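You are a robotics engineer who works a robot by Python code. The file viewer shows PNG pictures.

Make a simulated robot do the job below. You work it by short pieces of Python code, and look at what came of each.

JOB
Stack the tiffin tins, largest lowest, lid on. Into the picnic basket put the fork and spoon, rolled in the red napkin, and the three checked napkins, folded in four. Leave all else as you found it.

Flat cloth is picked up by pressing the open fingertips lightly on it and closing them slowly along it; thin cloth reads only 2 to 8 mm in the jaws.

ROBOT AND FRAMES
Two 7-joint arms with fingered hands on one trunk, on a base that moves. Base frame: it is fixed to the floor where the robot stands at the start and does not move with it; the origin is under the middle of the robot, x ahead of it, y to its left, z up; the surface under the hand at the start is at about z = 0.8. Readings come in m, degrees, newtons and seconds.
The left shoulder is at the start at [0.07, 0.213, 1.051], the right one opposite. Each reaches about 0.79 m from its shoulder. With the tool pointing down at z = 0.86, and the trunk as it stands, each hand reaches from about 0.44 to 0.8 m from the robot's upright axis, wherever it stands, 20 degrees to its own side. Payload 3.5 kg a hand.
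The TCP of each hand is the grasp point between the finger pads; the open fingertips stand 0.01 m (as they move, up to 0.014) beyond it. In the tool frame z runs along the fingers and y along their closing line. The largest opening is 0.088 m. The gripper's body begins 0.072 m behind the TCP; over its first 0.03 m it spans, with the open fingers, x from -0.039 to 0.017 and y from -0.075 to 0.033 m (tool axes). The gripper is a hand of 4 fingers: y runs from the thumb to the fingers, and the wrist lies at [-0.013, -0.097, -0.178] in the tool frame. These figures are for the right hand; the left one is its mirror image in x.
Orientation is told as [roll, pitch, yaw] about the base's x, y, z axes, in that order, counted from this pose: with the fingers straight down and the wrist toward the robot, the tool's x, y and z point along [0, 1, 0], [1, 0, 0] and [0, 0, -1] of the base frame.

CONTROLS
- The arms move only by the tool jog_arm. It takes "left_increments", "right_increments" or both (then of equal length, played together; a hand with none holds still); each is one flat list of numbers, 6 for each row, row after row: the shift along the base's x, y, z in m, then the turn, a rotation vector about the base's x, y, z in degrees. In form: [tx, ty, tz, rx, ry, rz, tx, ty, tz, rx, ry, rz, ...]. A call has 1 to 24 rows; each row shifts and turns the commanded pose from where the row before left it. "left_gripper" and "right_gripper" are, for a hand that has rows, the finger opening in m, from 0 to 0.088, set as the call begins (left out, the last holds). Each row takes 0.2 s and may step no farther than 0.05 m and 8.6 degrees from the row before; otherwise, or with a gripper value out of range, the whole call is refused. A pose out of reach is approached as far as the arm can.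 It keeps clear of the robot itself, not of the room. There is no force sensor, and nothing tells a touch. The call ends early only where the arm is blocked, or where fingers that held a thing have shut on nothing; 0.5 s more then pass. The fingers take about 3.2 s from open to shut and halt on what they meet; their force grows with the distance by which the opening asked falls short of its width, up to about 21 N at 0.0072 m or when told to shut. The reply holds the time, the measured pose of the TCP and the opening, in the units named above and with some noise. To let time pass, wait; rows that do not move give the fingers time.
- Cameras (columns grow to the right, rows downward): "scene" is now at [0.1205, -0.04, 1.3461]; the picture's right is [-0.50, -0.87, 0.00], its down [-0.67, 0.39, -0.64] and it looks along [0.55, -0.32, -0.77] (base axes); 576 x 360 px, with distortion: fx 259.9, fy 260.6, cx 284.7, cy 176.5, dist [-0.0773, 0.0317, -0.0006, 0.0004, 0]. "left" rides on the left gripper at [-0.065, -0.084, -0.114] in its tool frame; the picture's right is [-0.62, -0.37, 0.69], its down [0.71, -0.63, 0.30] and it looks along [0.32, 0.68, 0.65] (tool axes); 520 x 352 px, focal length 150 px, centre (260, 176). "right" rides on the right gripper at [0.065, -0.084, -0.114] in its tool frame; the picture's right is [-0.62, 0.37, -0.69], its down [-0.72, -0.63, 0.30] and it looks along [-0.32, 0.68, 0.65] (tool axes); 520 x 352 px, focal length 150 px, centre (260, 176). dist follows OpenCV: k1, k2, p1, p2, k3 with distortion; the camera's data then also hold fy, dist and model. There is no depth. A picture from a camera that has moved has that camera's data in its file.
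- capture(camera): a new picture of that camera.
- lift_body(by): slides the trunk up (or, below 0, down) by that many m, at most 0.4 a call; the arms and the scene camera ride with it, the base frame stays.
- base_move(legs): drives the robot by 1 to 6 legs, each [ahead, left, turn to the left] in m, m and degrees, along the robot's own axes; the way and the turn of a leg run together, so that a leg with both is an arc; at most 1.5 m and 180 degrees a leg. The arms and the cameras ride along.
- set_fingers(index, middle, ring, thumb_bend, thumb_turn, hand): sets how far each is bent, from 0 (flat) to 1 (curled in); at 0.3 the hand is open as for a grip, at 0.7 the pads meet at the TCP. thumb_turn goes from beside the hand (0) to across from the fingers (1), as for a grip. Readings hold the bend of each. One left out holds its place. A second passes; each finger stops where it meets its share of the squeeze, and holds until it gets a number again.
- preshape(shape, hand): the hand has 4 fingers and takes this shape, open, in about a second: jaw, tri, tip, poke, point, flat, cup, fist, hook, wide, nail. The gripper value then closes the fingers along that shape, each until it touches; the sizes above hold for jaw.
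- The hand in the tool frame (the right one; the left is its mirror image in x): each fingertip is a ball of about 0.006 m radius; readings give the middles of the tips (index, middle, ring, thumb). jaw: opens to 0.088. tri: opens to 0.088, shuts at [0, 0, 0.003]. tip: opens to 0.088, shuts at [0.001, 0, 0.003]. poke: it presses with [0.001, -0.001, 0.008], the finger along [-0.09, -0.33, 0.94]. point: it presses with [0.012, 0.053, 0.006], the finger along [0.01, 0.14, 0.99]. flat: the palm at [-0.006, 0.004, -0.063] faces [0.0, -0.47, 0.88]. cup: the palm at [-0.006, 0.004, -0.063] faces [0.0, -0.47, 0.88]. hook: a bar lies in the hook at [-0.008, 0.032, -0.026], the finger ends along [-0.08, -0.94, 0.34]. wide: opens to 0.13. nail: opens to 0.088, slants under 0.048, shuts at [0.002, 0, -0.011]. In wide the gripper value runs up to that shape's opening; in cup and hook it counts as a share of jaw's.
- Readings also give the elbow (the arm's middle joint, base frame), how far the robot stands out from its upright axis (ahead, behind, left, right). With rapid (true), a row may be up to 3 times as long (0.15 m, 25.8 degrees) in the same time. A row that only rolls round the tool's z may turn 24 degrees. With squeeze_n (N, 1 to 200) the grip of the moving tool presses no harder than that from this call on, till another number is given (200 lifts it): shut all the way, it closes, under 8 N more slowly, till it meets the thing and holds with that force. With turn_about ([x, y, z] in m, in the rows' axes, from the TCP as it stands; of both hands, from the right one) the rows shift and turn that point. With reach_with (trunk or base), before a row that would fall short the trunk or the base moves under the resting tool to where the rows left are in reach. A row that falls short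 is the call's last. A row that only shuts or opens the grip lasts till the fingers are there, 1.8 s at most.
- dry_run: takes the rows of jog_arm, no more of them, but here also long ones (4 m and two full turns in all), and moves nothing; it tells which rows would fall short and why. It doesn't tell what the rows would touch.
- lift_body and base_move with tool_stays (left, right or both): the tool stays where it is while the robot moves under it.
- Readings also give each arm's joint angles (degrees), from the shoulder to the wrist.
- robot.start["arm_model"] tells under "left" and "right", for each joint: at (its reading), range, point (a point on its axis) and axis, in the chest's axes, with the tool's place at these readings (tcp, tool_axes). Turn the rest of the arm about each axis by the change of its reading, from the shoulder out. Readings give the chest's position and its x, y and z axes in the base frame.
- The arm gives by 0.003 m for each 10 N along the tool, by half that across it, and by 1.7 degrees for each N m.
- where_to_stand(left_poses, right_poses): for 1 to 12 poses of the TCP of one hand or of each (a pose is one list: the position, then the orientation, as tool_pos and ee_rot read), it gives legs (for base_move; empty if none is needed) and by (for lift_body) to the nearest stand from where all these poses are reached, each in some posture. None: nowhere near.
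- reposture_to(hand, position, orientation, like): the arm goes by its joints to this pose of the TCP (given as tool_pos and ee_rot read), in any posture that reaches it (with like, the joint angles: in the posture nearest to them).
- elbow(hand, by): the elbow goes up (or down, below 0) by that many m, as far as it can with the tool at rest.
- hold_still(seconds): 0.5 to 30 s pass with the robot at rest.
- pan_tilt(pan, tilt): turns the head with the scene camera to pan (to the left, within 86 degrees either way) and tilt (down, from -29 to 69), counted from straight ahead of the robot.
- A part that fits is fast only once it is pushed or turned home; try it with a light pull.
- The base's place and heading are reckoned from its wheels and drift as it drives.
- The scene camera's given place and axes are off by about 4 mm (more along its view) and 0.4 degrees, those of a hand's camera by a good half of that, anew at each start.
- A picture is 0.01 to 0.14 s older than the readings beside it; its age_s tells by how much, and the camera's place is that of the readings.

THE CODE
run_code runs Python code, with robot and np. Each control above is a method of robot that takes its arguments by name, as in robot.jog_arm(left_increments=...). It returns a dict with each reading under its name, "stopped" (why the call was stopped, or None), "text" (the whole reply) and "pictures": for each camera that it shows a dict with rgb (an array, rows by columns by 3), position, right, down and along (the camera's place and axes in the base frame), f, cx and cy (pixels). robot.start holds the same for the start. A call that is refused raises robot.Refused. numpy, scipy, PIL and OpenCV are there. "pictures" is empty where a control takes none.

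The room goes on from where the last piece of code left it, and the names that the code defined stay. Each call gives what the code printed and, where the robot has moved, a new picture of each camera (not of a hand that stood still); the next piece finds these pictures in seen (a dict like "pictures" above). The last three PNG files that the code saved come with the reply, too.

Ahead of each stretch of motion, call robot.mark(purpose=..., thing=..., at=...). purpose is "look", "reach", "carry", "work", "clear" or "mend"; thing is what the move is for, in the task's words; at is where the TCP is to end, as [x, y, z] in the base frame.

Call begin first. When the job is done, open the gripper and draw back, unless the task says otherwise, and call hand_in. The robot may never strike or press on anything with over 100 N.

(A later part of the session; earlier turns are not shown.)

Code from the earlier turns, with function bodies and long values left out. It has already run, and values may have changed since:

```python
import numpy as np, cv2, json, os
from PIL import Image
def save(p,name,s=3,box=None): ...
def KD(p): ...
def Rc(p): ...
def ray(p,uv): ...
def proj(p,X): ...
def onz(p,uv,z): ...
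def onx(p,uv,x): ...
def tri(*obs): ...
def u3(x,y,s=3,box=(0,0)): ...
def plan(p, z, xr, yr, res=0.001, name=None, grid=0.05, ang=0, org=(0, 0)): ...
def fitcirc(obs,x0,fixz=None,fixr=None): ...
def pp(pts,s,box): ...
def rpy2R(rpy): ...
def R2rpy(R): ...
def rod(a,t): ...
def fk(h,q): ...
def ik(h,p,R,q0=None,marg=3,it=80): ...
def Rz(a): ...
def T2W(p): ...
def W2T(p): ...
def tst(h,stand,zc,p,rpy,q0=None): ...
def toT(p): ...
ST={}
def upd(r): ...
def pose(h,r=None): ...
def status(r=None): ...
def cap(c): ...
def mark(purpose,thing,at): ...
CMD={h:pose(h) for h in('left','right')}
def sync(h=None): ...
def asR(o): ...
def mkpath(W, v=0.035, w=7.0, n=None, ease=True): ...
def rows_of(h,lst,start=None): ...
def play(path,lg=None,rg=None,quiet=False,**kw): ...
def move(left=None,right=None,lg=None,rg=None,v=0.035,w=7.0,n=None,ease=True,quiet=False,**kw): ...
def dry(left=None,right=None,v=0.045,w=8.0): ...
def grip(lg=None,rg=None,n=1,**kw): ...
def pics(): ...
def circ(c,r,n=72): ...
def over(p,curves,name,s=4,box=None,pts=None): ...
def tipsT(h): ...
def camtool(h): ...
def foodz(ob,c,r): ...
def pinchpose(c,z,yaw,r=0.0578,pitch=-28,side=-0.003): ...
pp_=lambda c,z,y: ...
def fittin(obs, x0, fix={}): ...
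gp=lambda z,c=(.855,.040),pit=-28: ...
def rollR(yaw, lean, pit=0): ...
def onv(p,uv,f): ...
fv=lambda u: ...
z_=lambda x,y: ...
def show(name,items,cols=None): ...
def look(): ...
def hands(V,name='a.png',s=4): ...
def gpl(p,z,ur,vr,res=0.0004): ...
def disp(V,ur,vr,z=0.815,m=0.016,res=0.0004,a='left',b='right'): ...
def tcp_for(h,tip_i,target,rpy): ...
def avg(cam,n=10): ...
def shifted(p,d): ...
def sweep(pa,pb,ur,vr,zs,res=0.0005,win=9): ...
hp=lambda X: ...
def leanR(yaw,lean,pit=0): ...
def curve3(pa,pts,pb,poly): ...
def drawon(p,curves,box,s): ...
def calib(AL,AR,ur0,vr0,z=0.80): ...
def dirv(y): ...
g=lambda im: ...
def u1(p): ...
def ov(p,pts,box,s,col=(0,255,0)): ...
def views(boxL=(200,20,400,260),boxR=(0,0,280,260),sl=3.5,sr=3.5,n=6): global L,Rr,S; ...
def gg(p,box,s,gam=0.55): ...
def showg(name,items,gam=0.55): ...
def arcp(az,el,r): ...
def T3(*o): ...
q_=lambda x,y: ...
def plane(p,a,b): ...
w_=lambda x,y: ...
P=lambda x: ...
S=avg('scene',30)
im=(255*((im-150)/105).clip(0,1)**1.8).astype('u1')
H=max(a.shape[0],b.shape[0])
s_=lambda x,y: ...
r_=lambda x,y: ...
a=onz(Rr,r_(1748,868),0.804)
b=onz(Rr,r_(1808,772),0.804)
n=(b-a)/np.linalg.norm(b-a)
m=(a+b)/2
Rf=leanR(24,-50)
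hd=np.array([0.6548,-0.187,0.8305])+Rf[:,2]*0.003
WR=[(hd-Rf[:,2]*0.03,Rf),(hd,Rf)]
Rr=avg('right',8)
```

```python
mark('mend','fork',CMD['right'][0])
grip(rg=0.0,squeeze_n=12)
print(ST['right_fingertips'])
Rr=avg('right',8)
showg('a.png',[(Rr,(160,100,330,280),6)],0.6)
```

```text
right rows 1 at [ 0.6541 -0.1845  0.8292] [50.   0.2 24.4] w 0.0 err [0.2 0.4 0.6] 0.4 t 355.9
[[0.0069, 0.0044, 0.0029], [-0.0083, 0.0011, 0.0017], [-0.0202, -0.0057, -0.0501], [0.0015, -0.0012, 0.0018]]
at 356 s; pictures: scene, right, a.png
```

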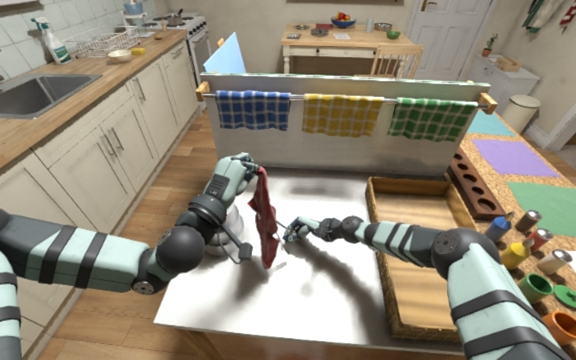

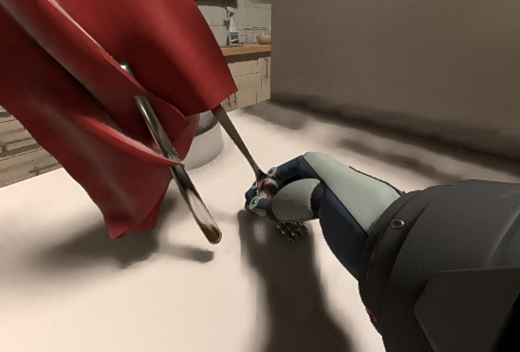

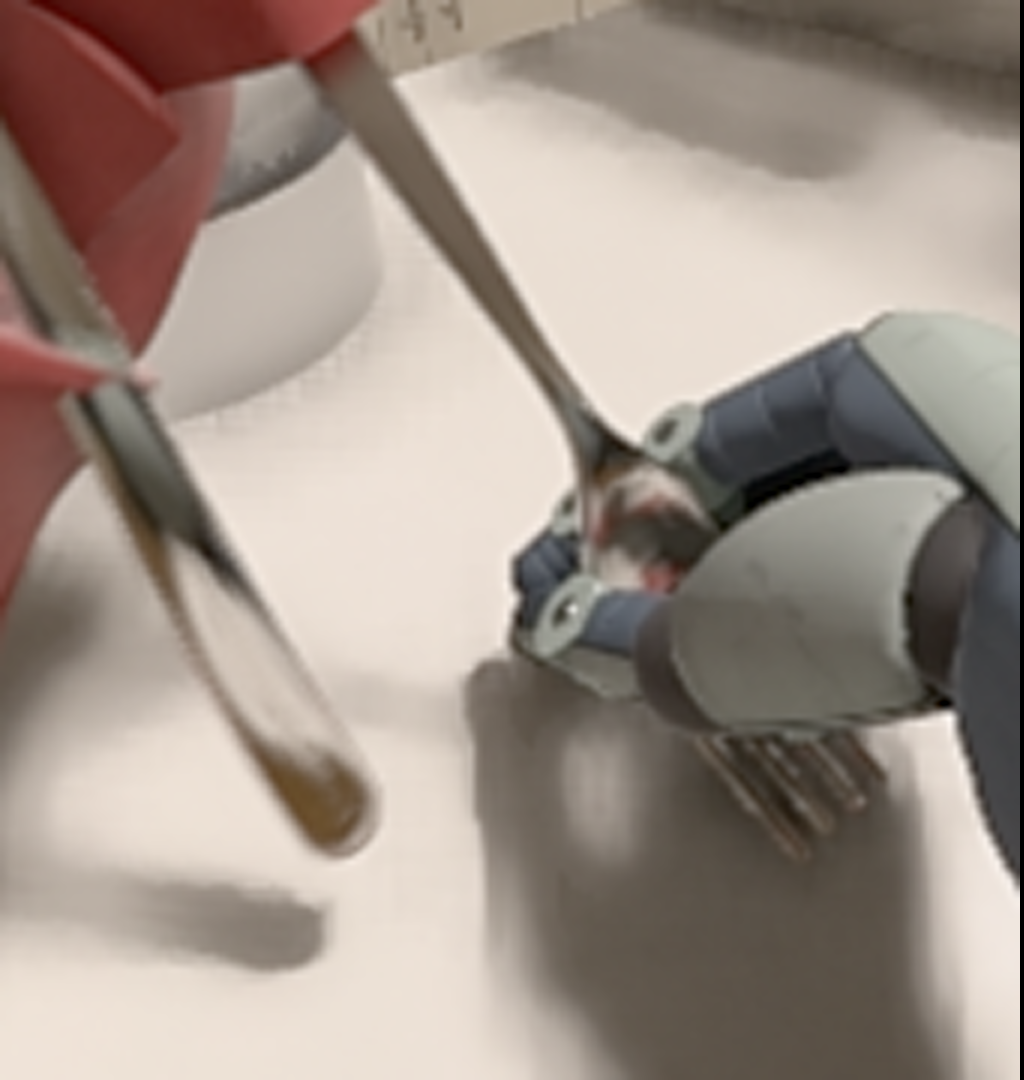

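```python
WL=[([0.60,-0.135,1.182],[0,-63,-20])]
mark('mend','red napkin',WL[-1][0])
move(left=WL,n=8,squeeze_n=15)
print(ST['right_fingertips'])
S=avg('scene',6);Rr=avg('right',8)
showg('a.png',[(S,(230,130,350,280),6),(Rr,(60,0,330,280),3.6)],0.7)
```

```text
left rows 8 at [ 0.6    -0.135   1.1815] [  0.1 -62.8 -20. ] w 0.0 err [-0.   0.  -0.5] 0.2 t 358.1
[[0.008, 0.0051, 0.0034], [-0.0077, -0.0022, 0.0009], [-0.0212, -0.0025, -0.0553], [0.0007, -0.0004, 0.0017]]
at 358 s; pictures: scene, left, a.png
```

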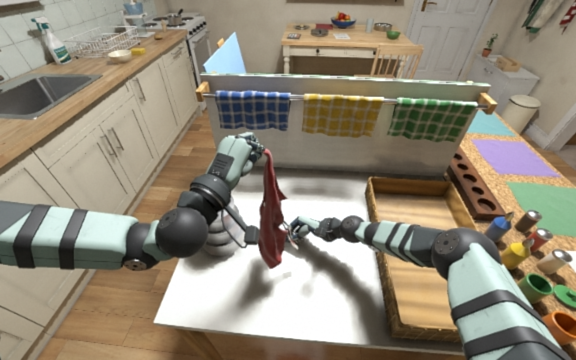

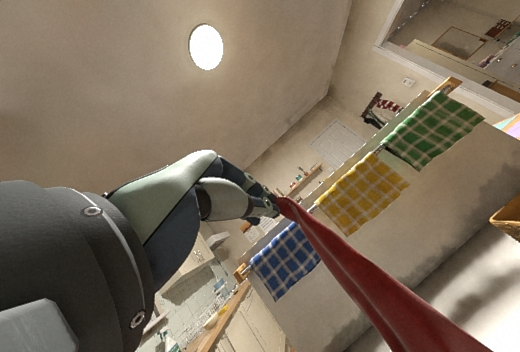

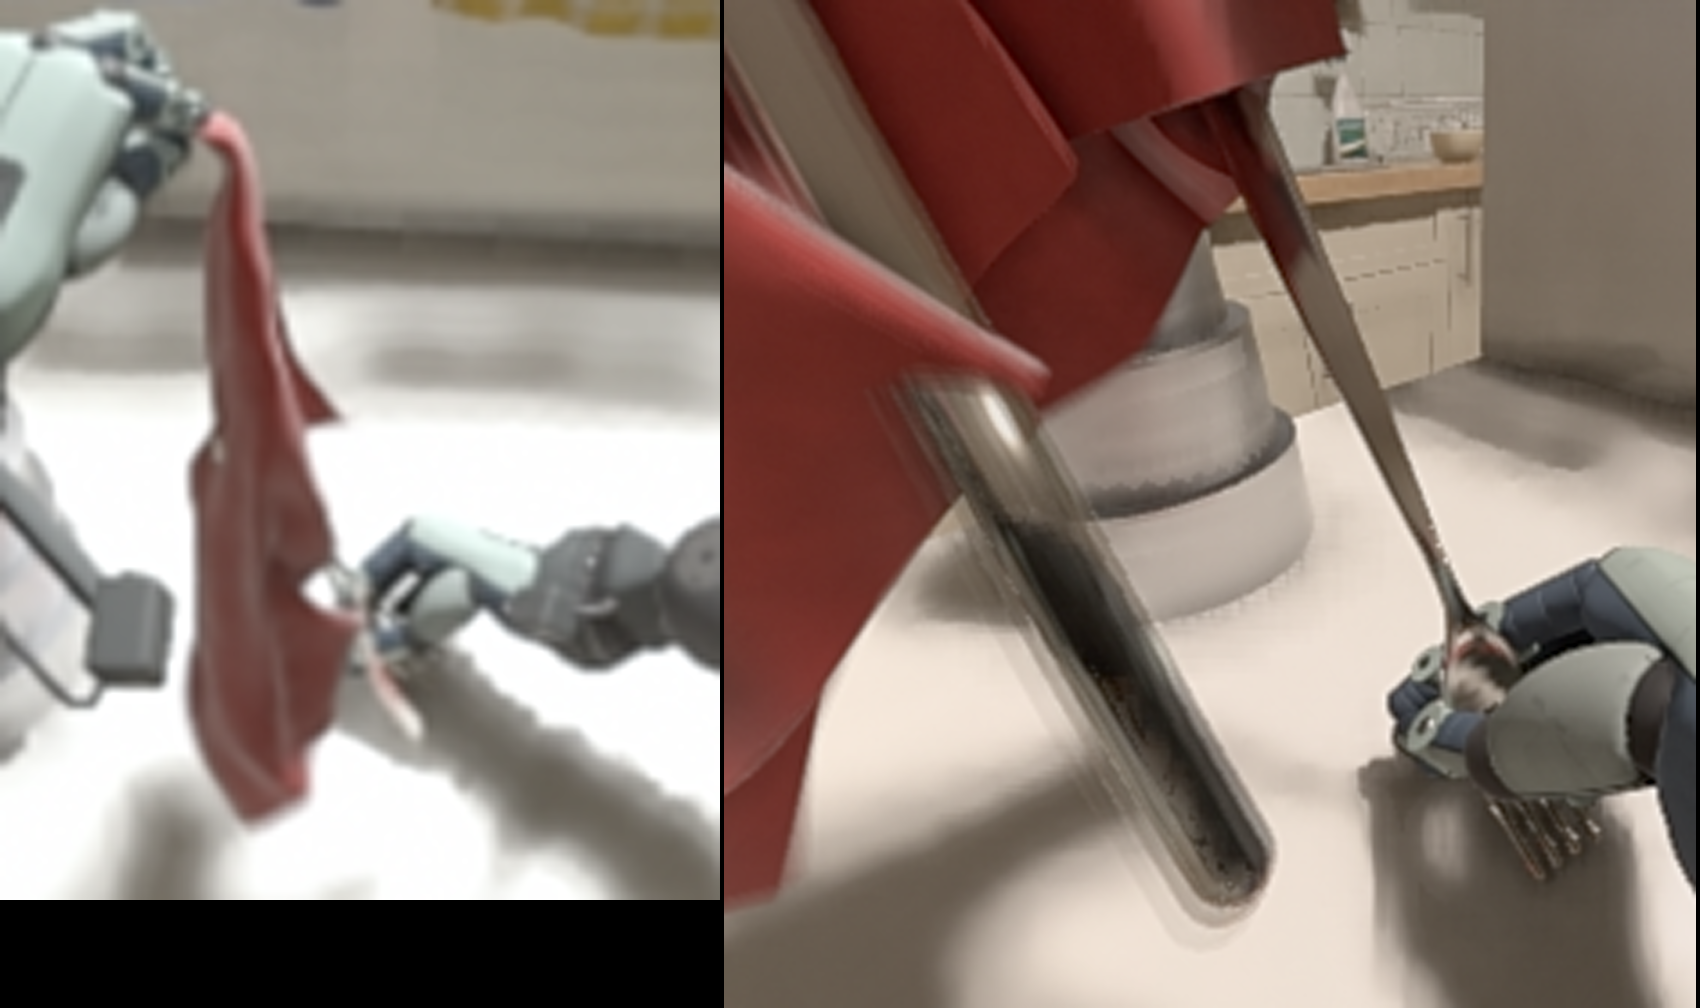

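```python
WL=[([0.60,-0.125,1.222],[0,-64,-20])]
mark('mend','red napkin',WL[-1][0])
move(left=WL,n=7,squeeze_n=15)
print(ST['right_fingertips'])
S=avg('scene',6);Rr=avg('right',4)
showg('a.png',[(S,(230,110,350,280),6),(Rr,(60,0,330,280),3.6)],0.7)
```

```text
left rows 7 at [ 0.5995 -0.1246  1.222 ] [ -0.3 -63.7 -19.7] w 0.0 err [-0.5  0.4 -0. ] 0.3 t 360.1
[[0.008, 0.0051, 0.0034], [-0.007, -0.0024, 0.0008], [-0.0205, -0.0025, -0.0565], [0.0019, 0.0006, 0.0022]]
at 360 s; pictures: scene, left, a.png
```

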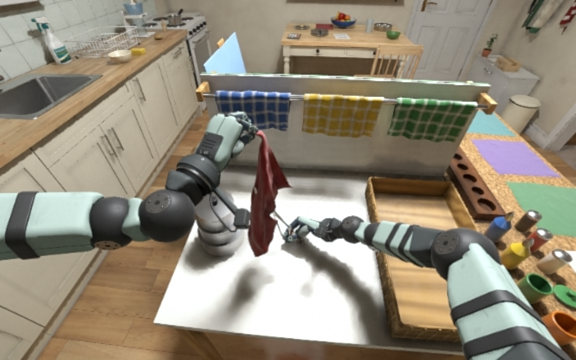

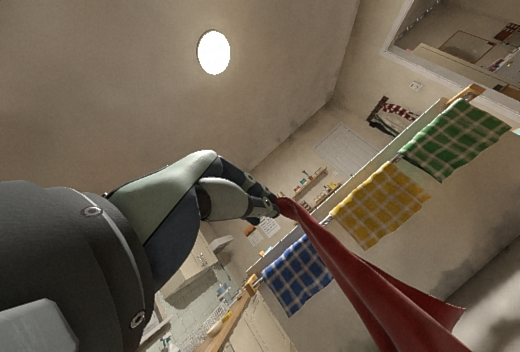

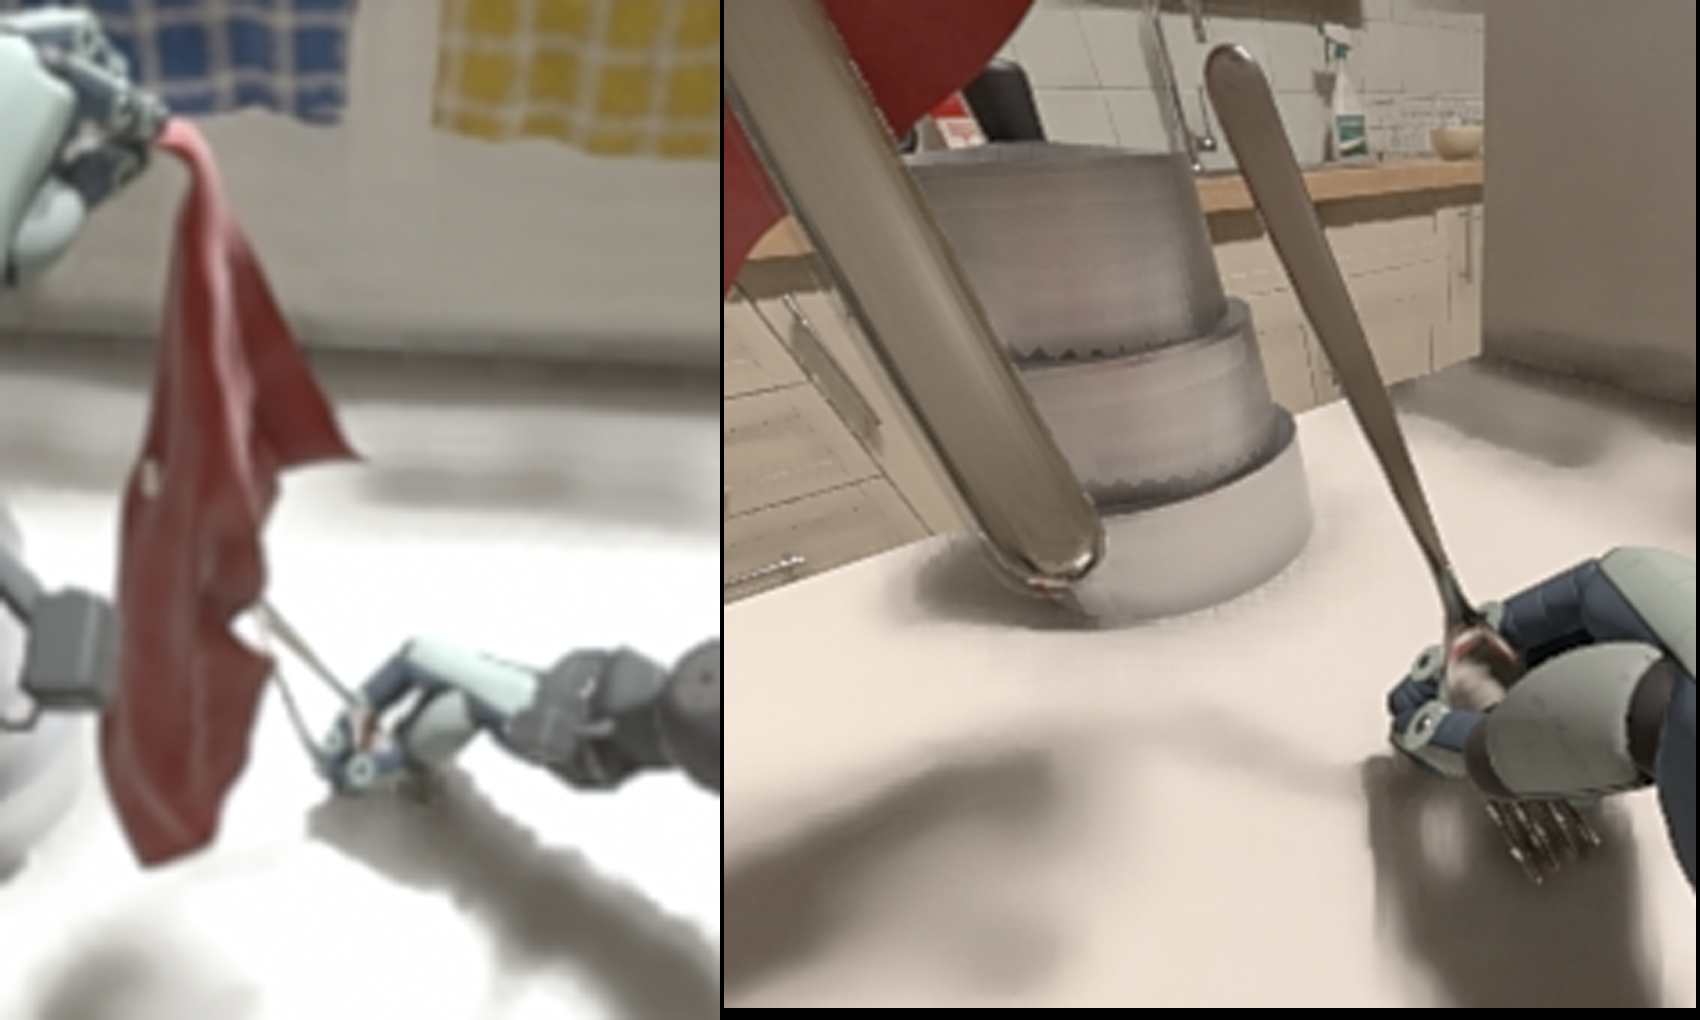

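```python
pr=CMD['right'][0]
WR=[(pr+[0.025,-0.025,0.014],leanR(20,-46)),([0.735,-0.275,0.845],leanR(10,-28)),([0.772,-0.325,0.83],leanR(0,-5,-3))]
dry(right=WR+[([0.772,-0.325,0.815],leanR(0,20,-3))])
mark('mend','fork',WR[-1][0])
move(right=WR,v=0.022,w=5,squeeze_n=15)
print(ST['right_fingertips'])
S=avg('scene',6);Rr=avg('right',6)
showg('a.png',[(S,(250,150,370,260),7),(Rr,(60,0,360,300),3.3)],0.7)
```

```text
every row is in reach
right fingertips at the last pose, as now bent (base frame): [[0.708, -0.451, 0.81], [0.698, -0.463, 0.817], [0.696, -0.456, 0.875], [0.702, -0.455, 0.813]]
right rows 12 at [ 0.7724 -0.3239  0.8309] [ 5.1 -3.2  0.1] w 0.0 err [0.4 1.1 0.9] 0.4 t 366.8
[[0.0087, 0.0045, 0.0036], [-0.0069, -0.0016, 0.0024], [-0.0205, -0.0025, -0.0565], [0.0021, 0.0015, 0.0022]]
at 367 s; pictures: scene, right, a.png
```

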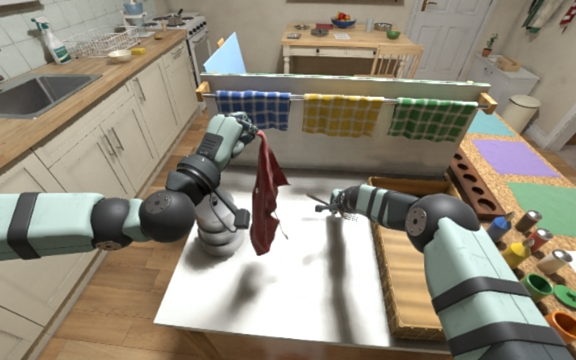

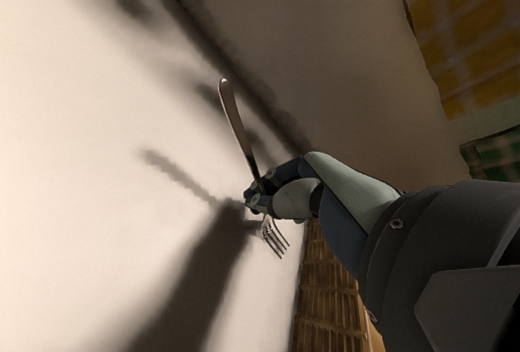

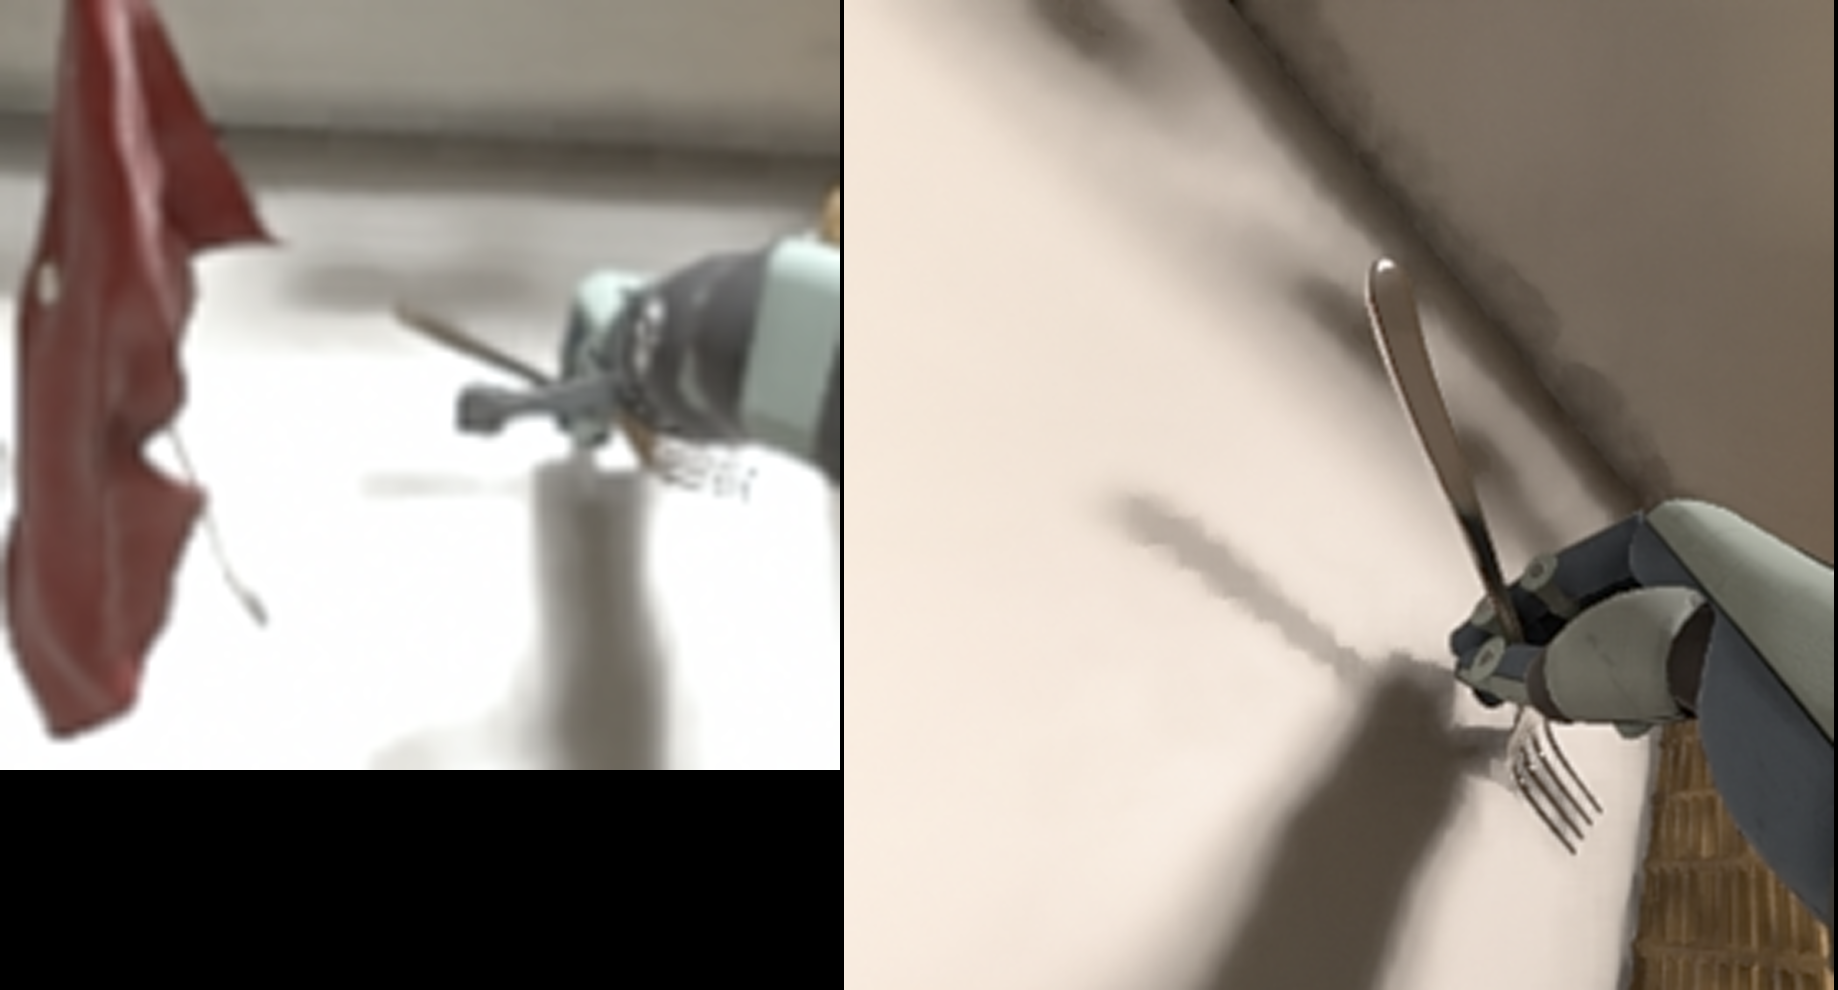

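```python
p=[0.772,-0.322,0.8135]
mark('mend','fork',p)
move(right=[(p,leanR(0,0,-3))],n=3,squeeze_n=15)
mark('clear','fork',[0.73,-0.32,0.90])
grip(rg=0.026,squeeze_n=200)
move(right=[([0.768,-0.322,0.85],None),([0.72,-0.31,0.93],leanR(15,-20,-15))],squeeze_n=200)
S=avg('scene',10);Rr=avg('right',8)
showg('a.png',[(S,(230,110,370,280),6),(Rr,(0,0,360,300),3)],0.7)
```

```text
right rows 3 at [ 0.7721 -0.322   0.8139] [ 0.2 -2.9  0.3] w 0.0 err [0.1 0.  0.4] 0.4 t 368.6
right rows 1 at [ 0.7726 -0.322   0.814 ] [ 0.2 -2.9  0.3] w 0.0245 err [0.6 0.  0.5] 0.4 t 370.4
right rows 6 at [ 0.7201 -0.3098  0.9307] [ 20.8 -14.3  10. ] w 0.0245 err [0.1 0.2 0.7] 0.4 t 372.1
at 372 s; pictures: scene, right, a.png
```

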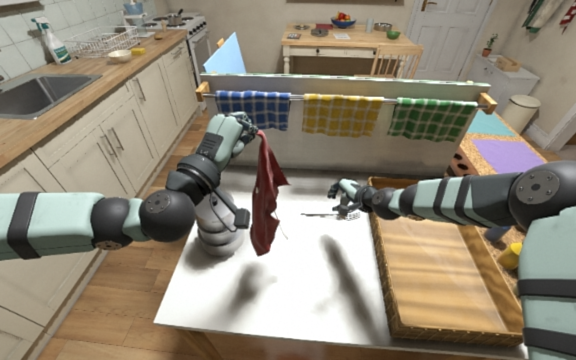

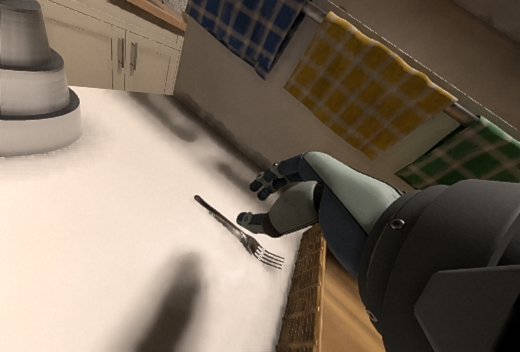

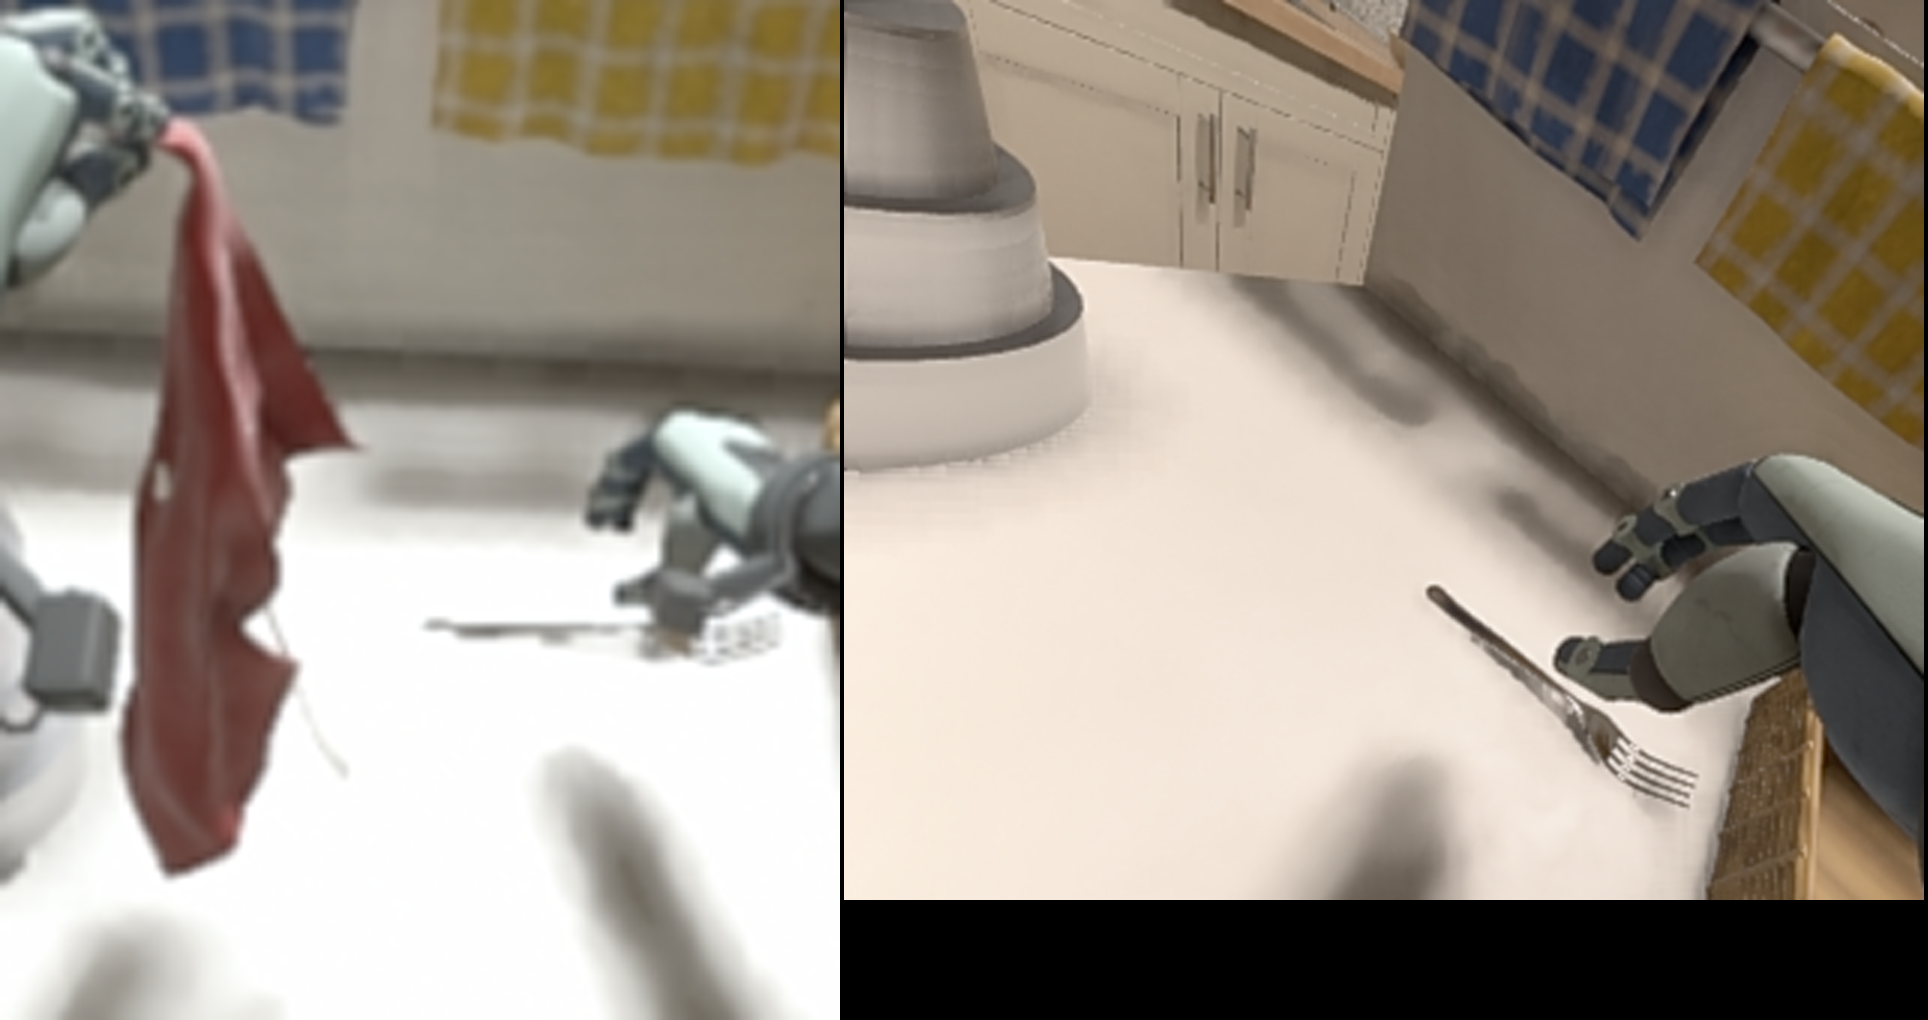

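```python
WL=[([0.615,-0.165,1.185],[0,-63,-20])]
WR=[([0.685,-0.295,0.945],leanR(30,-55,-10))]
dry(left=WL,right=WR)
mark('mend','red napkin',WR[-1][0])
move(left=WL,right=WR,n=10,rg=0.04,squeeze_n=200)
upd(robot.hold_still(seconds=1.0))
S=avg('scene',6);Rr=avg('right',3)
showg('a.png',[(S,(240,120,340,270),7),(Rr,(0,0,330,330),3.2)],0.7);status()
```

```text
every row is in reach
left fingertips at the last pose, as now bent (base frame): [[0.579, -0.278, 1.188], [0.586, -0.266, 1.188], [0.587, -0.252, 1.183], [0.577, -0.271, 1.178]]
right fingertips at the last pose, as now bent (base frame): [[0.639, -0.401, 0.951], [0.642, -0.409, 0.939], [0.625, -0.462, 0.954], [0.602, -0.413, 0.942]]
left rows 10 at [ 0.6157 -0.1657  1.185 ] [  0.  -62.8 -19.9] w 0.0 err [ 0.7 -0.7 -0. ] 0.2 t 375.1
right rows 10 at [ 0.6857 -0.2947  0.9459] [55.5 -5.8 21.9] w 0.0381 err [0.7 0.3 0.9] 0.2 t 375.1
t 376.1 stopped None base [ 0.0771 -0.2227] 0.0 zc 1.1696
  left [ 0.6157 -0.1657  1.1851] [  0.  -62.8 -19.9] w 0.0 jaw q [121.7, 41.2, 46.0, 132.3, -46.2, 62.5, -101.7] elb [0.36 0.17 1.28]
  right [ 0.6856 -0.2946  0.9458] [55.5 -5.8 21.9] w 0.0381 tri q [97.9, 27.2, 31.7, 65.7, -36.8, -27.3, -8.3] elb [ 0.42 -0.56  1.18]
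at 376 s; pictures: scene, right, left, a.png
```

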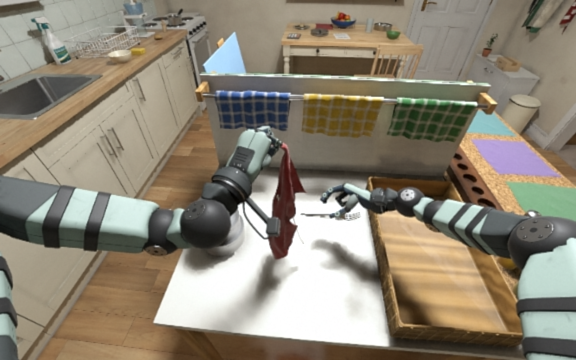

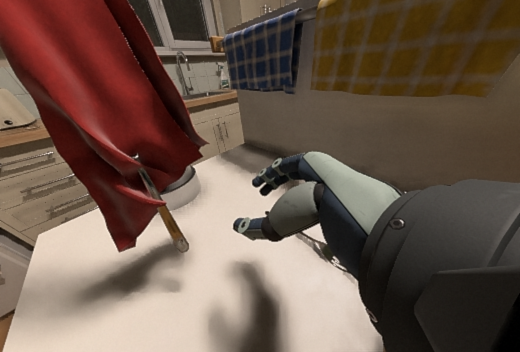

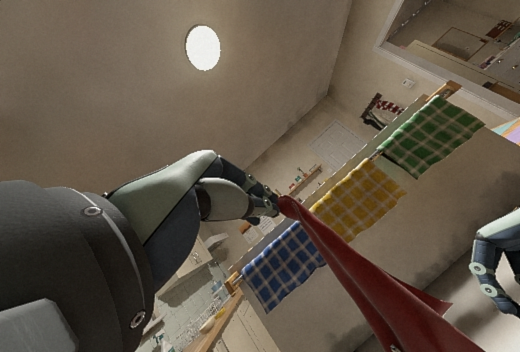

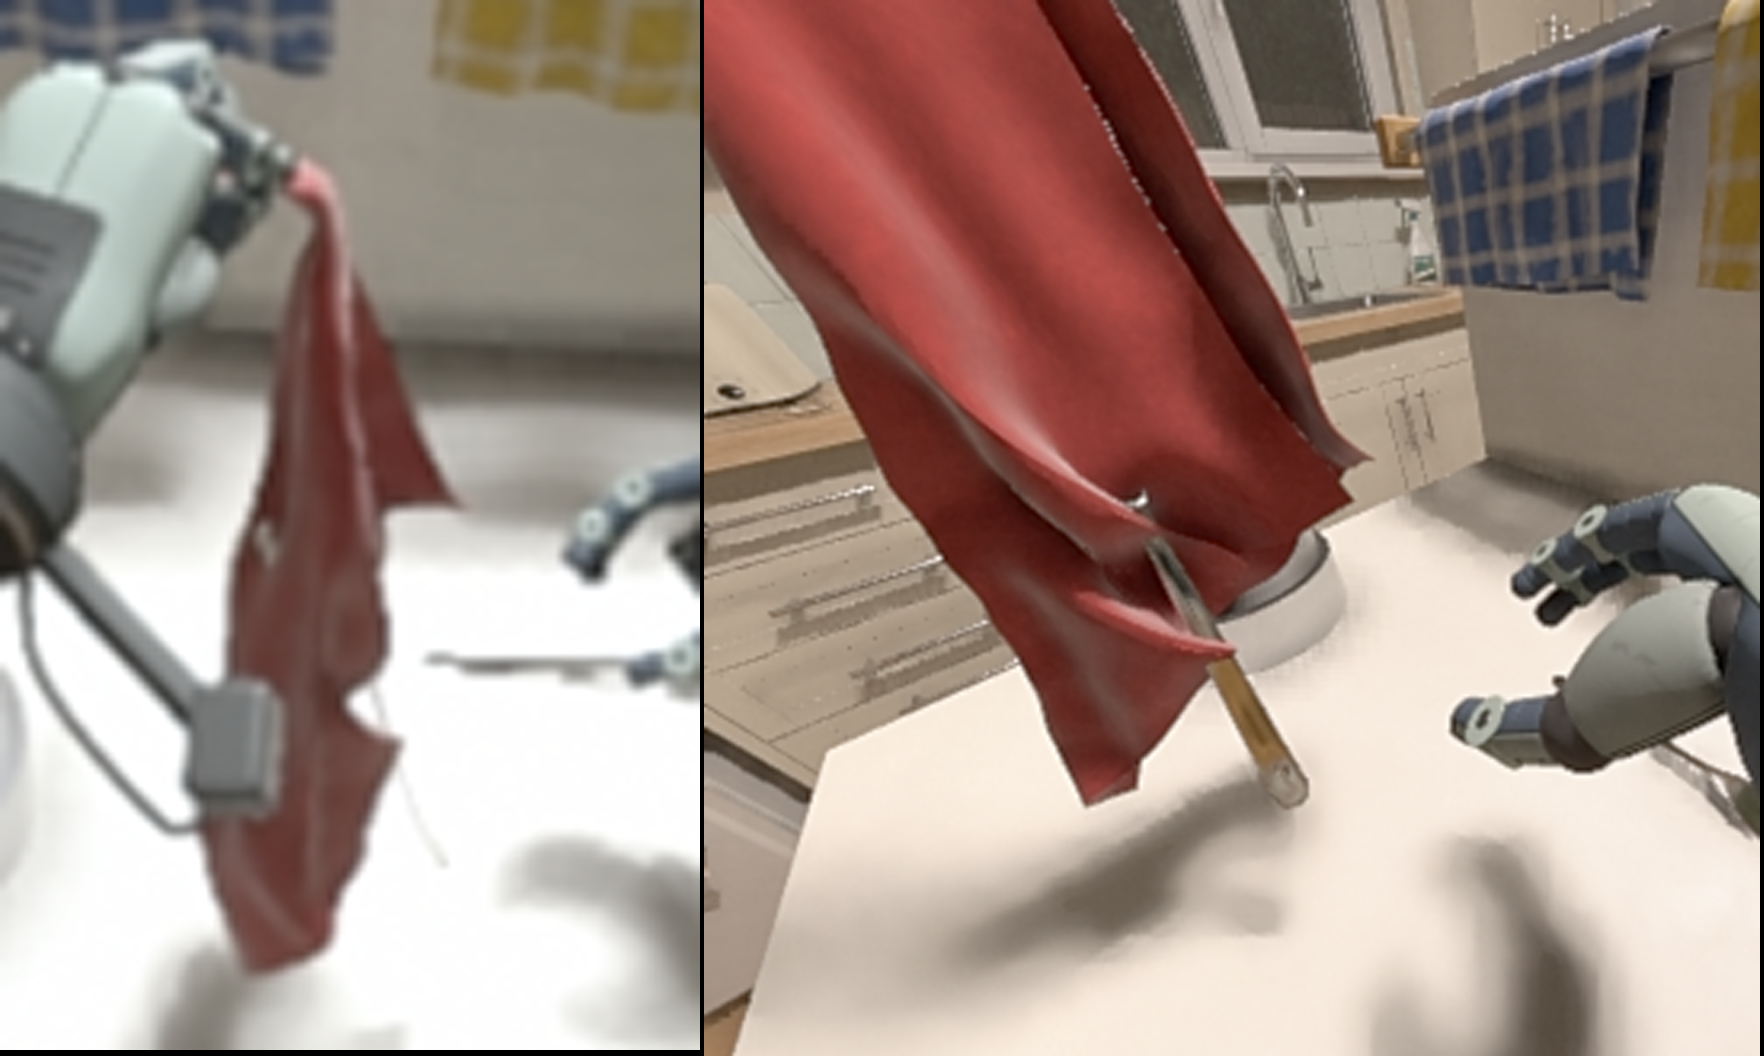

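```python
Rr=cap('right');Ra_=avg('right',10);S=avg('scene',16)
showg('a.png',[(Ra_,(70,110,220,265),7),(S,(262,185,310,265),12)],0.5)
```

```text
at 376 s; pictures: a.png
```

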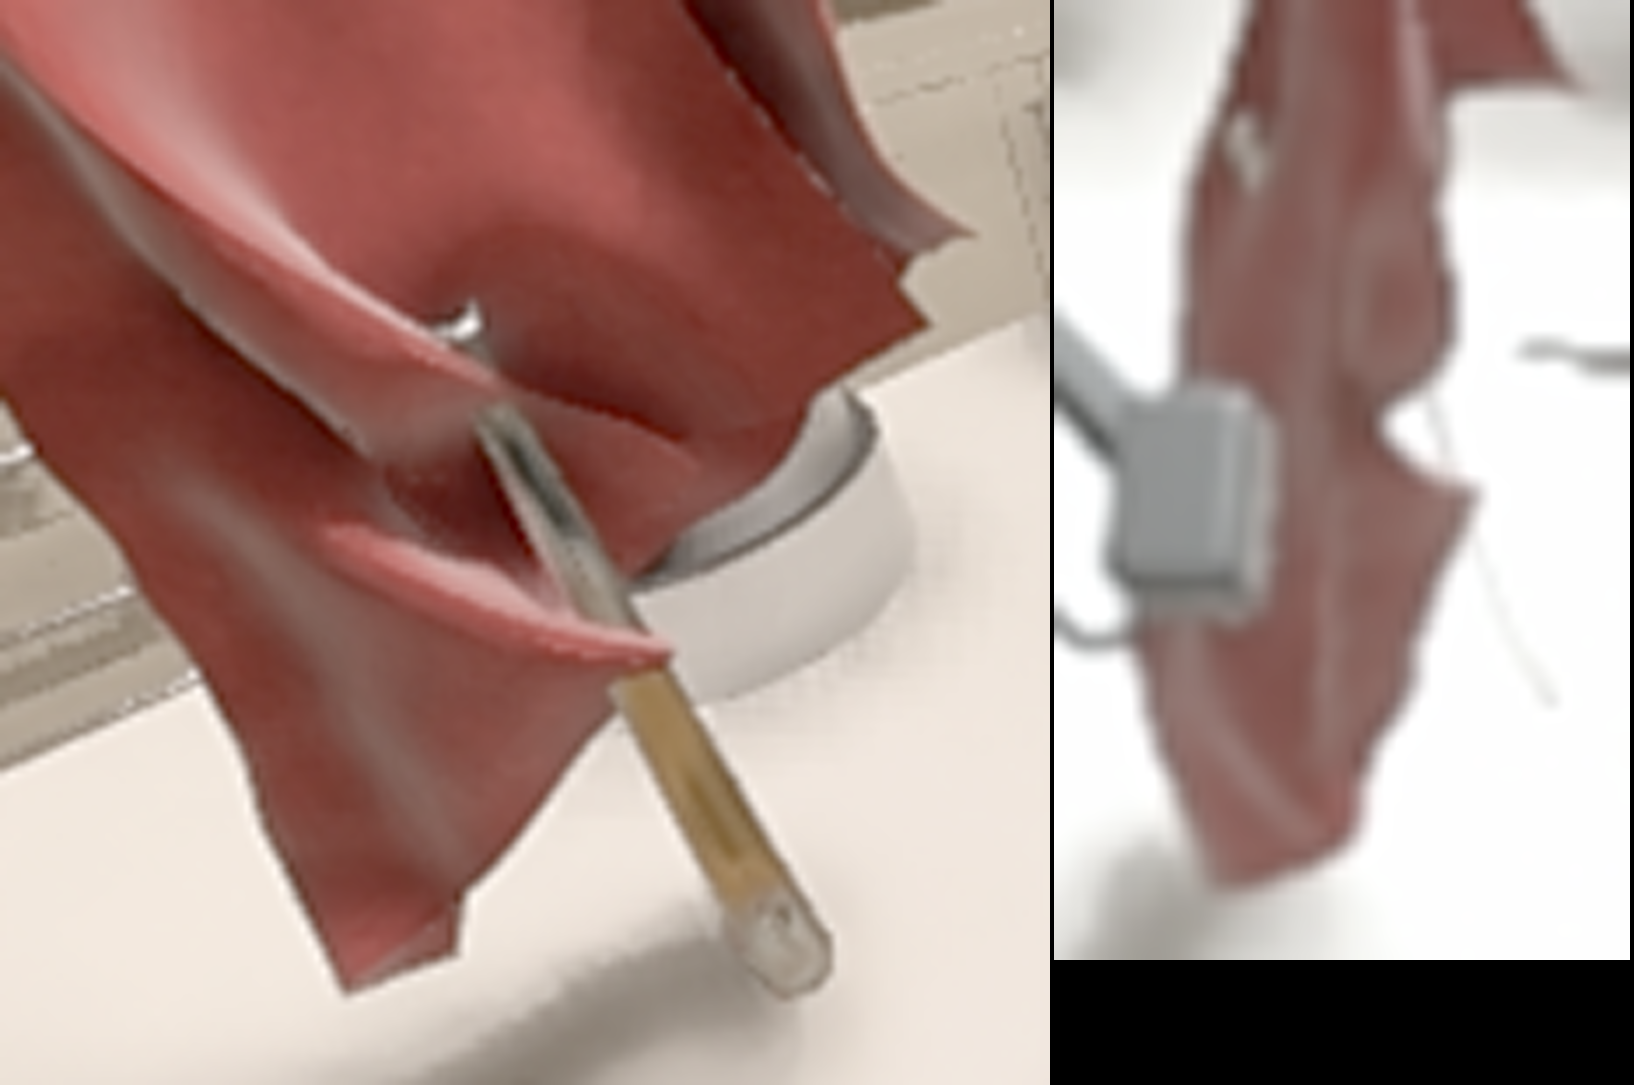

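```python
L=avg('left',10);Rr=Ra_
A=(202.4,155.5);B=(208.4,143.1);sc=(262+(1590-1054)/12-.5,185+88/12-.5)
for nm,c in(('A',A),('B',B)): print(nm,tri((Rr,c),(S,sc)),tri((Rr,c),(shifted(L,[0.005,-0.002,0]),(452,305))))
o,d=ray(Rr,A)
pl=pose('left')[0]
for t_ in np.arange(0.14,0.26,0.015):
    X=o+d*t_;print(X,round(np.linalg.norm(X-pl),3),((proj(S,X)[0]+.5-[262,185])*12).round(),proj(L,X)[0].round())
showg('a.png',[(L,(330,240,470,352),8),(S,(262,140,315,215),12)],0.6)
```

```text
A (array([ 0.6812, -0.2314,  0.9927]), [0.0081, 0.0081]) (array([ 0.6762, -0.2359,  0.9922]), [0.004, 0.004])
B (array([ 0.6868, -0.231 ,  0.9977]), [0.0006, 0.0006]) (array([ 0.6823, -0.2358,  0.9966]), [0.0032, 0.0032])
[ 0.6637 -0.2625  1.0011] 0.213 [686. 168.] [479. 285.]
[ 0.6686 -0.2497  0.9952] 0.214 [621. 166.] [470. 297.]
[ 0.6736 -0.2368  0.9893] 0.216 [559. 165.] [461. 309.]
[ 0.6785 -0.2239  0.9834] 0.219 [498. 163.] [452. 320.]
[ 0.6834 -0.211   0.9775] 0.223 [438. 161.] [444. 331.]
[ 0.6883 -0.1981  0.9716] 0.228 [380. 160.] [436. 342.]
[ 0.6932 -0.1852  0.9657] 0.233 [323. 158.] [429. 352.]
[ 0.6981 -0.1723  0.9598] 0.24 [268. 157.] [421. 362.]
at 376 s; pictures: a.png
```

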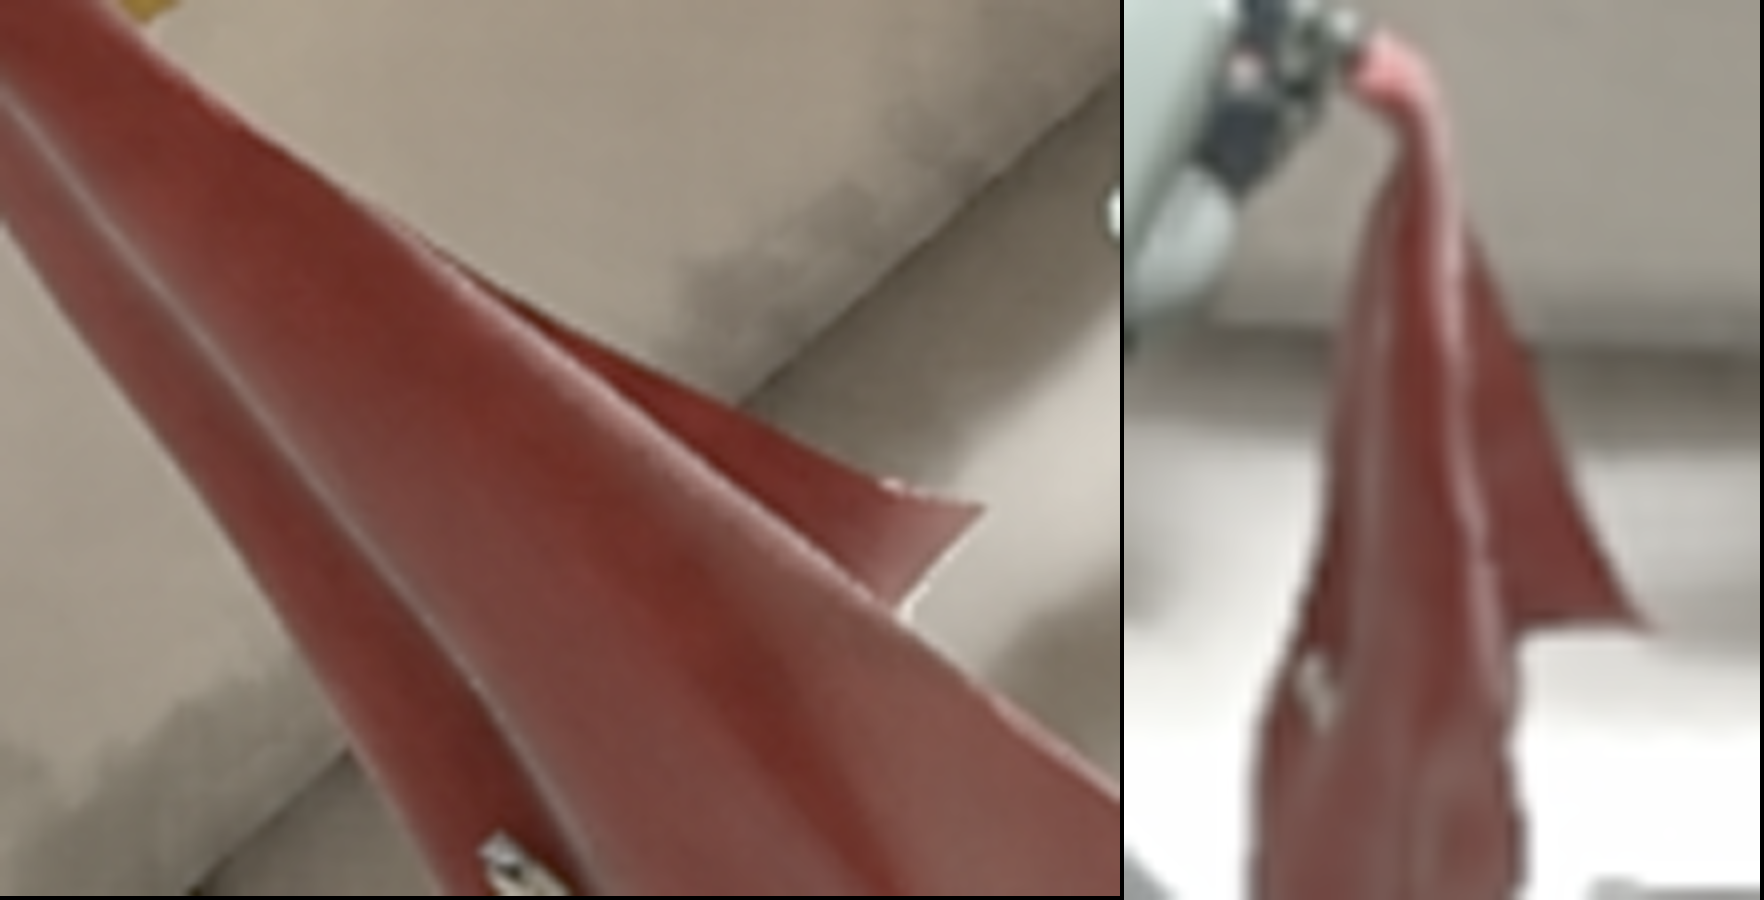

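```python
Rb=leanR(8,-62,-5)
cB=np.array([0.689,-0.219,1.008])
WR=[(cB-Rb[:,2]*0.035-Rb[:,0]*0.003,Rb)]
dry(right=WR+[(cB,Rb)])
mark('mend','red napkin',cB)
upd(robot.preshape(shape='jaw',hand='right'))
Rr0=Rr
move(right=WR,rg=0.04,n=8,squeeze_n=200)
Rr=avg('right',5);S=avg('scene',8)
showg('a.png',[(S,(262,140,340,230),10),(Rr,(100,80,330,290),4.5)],0.6);print(tipsT('right'))
```

```text
every row is in reach
right fingertips at the last pose, as now bent (base frame): [[0.666, -0.334, 1.015], [0.666, -0.341, 1.001], [0.628, -0.388, 1.012], [0.614, -0.332, 1.006]]
right rows 8 at [ 0.6904 -0.2508  1.0232] [62.1 -2.3  3.6] w 0.0403 err [-0.   0.5  1.5] 0.0 t 379.0
[[ 0.7153 -0.2444  1.0274]
 [ 0.717  -0.251   1.0148]
 [ 0.7191 -0.2586  1.0038]
 [ 0.6642 -0.2507  1.021 ]]
at 379 s; pictures: scene, right, a.png
```

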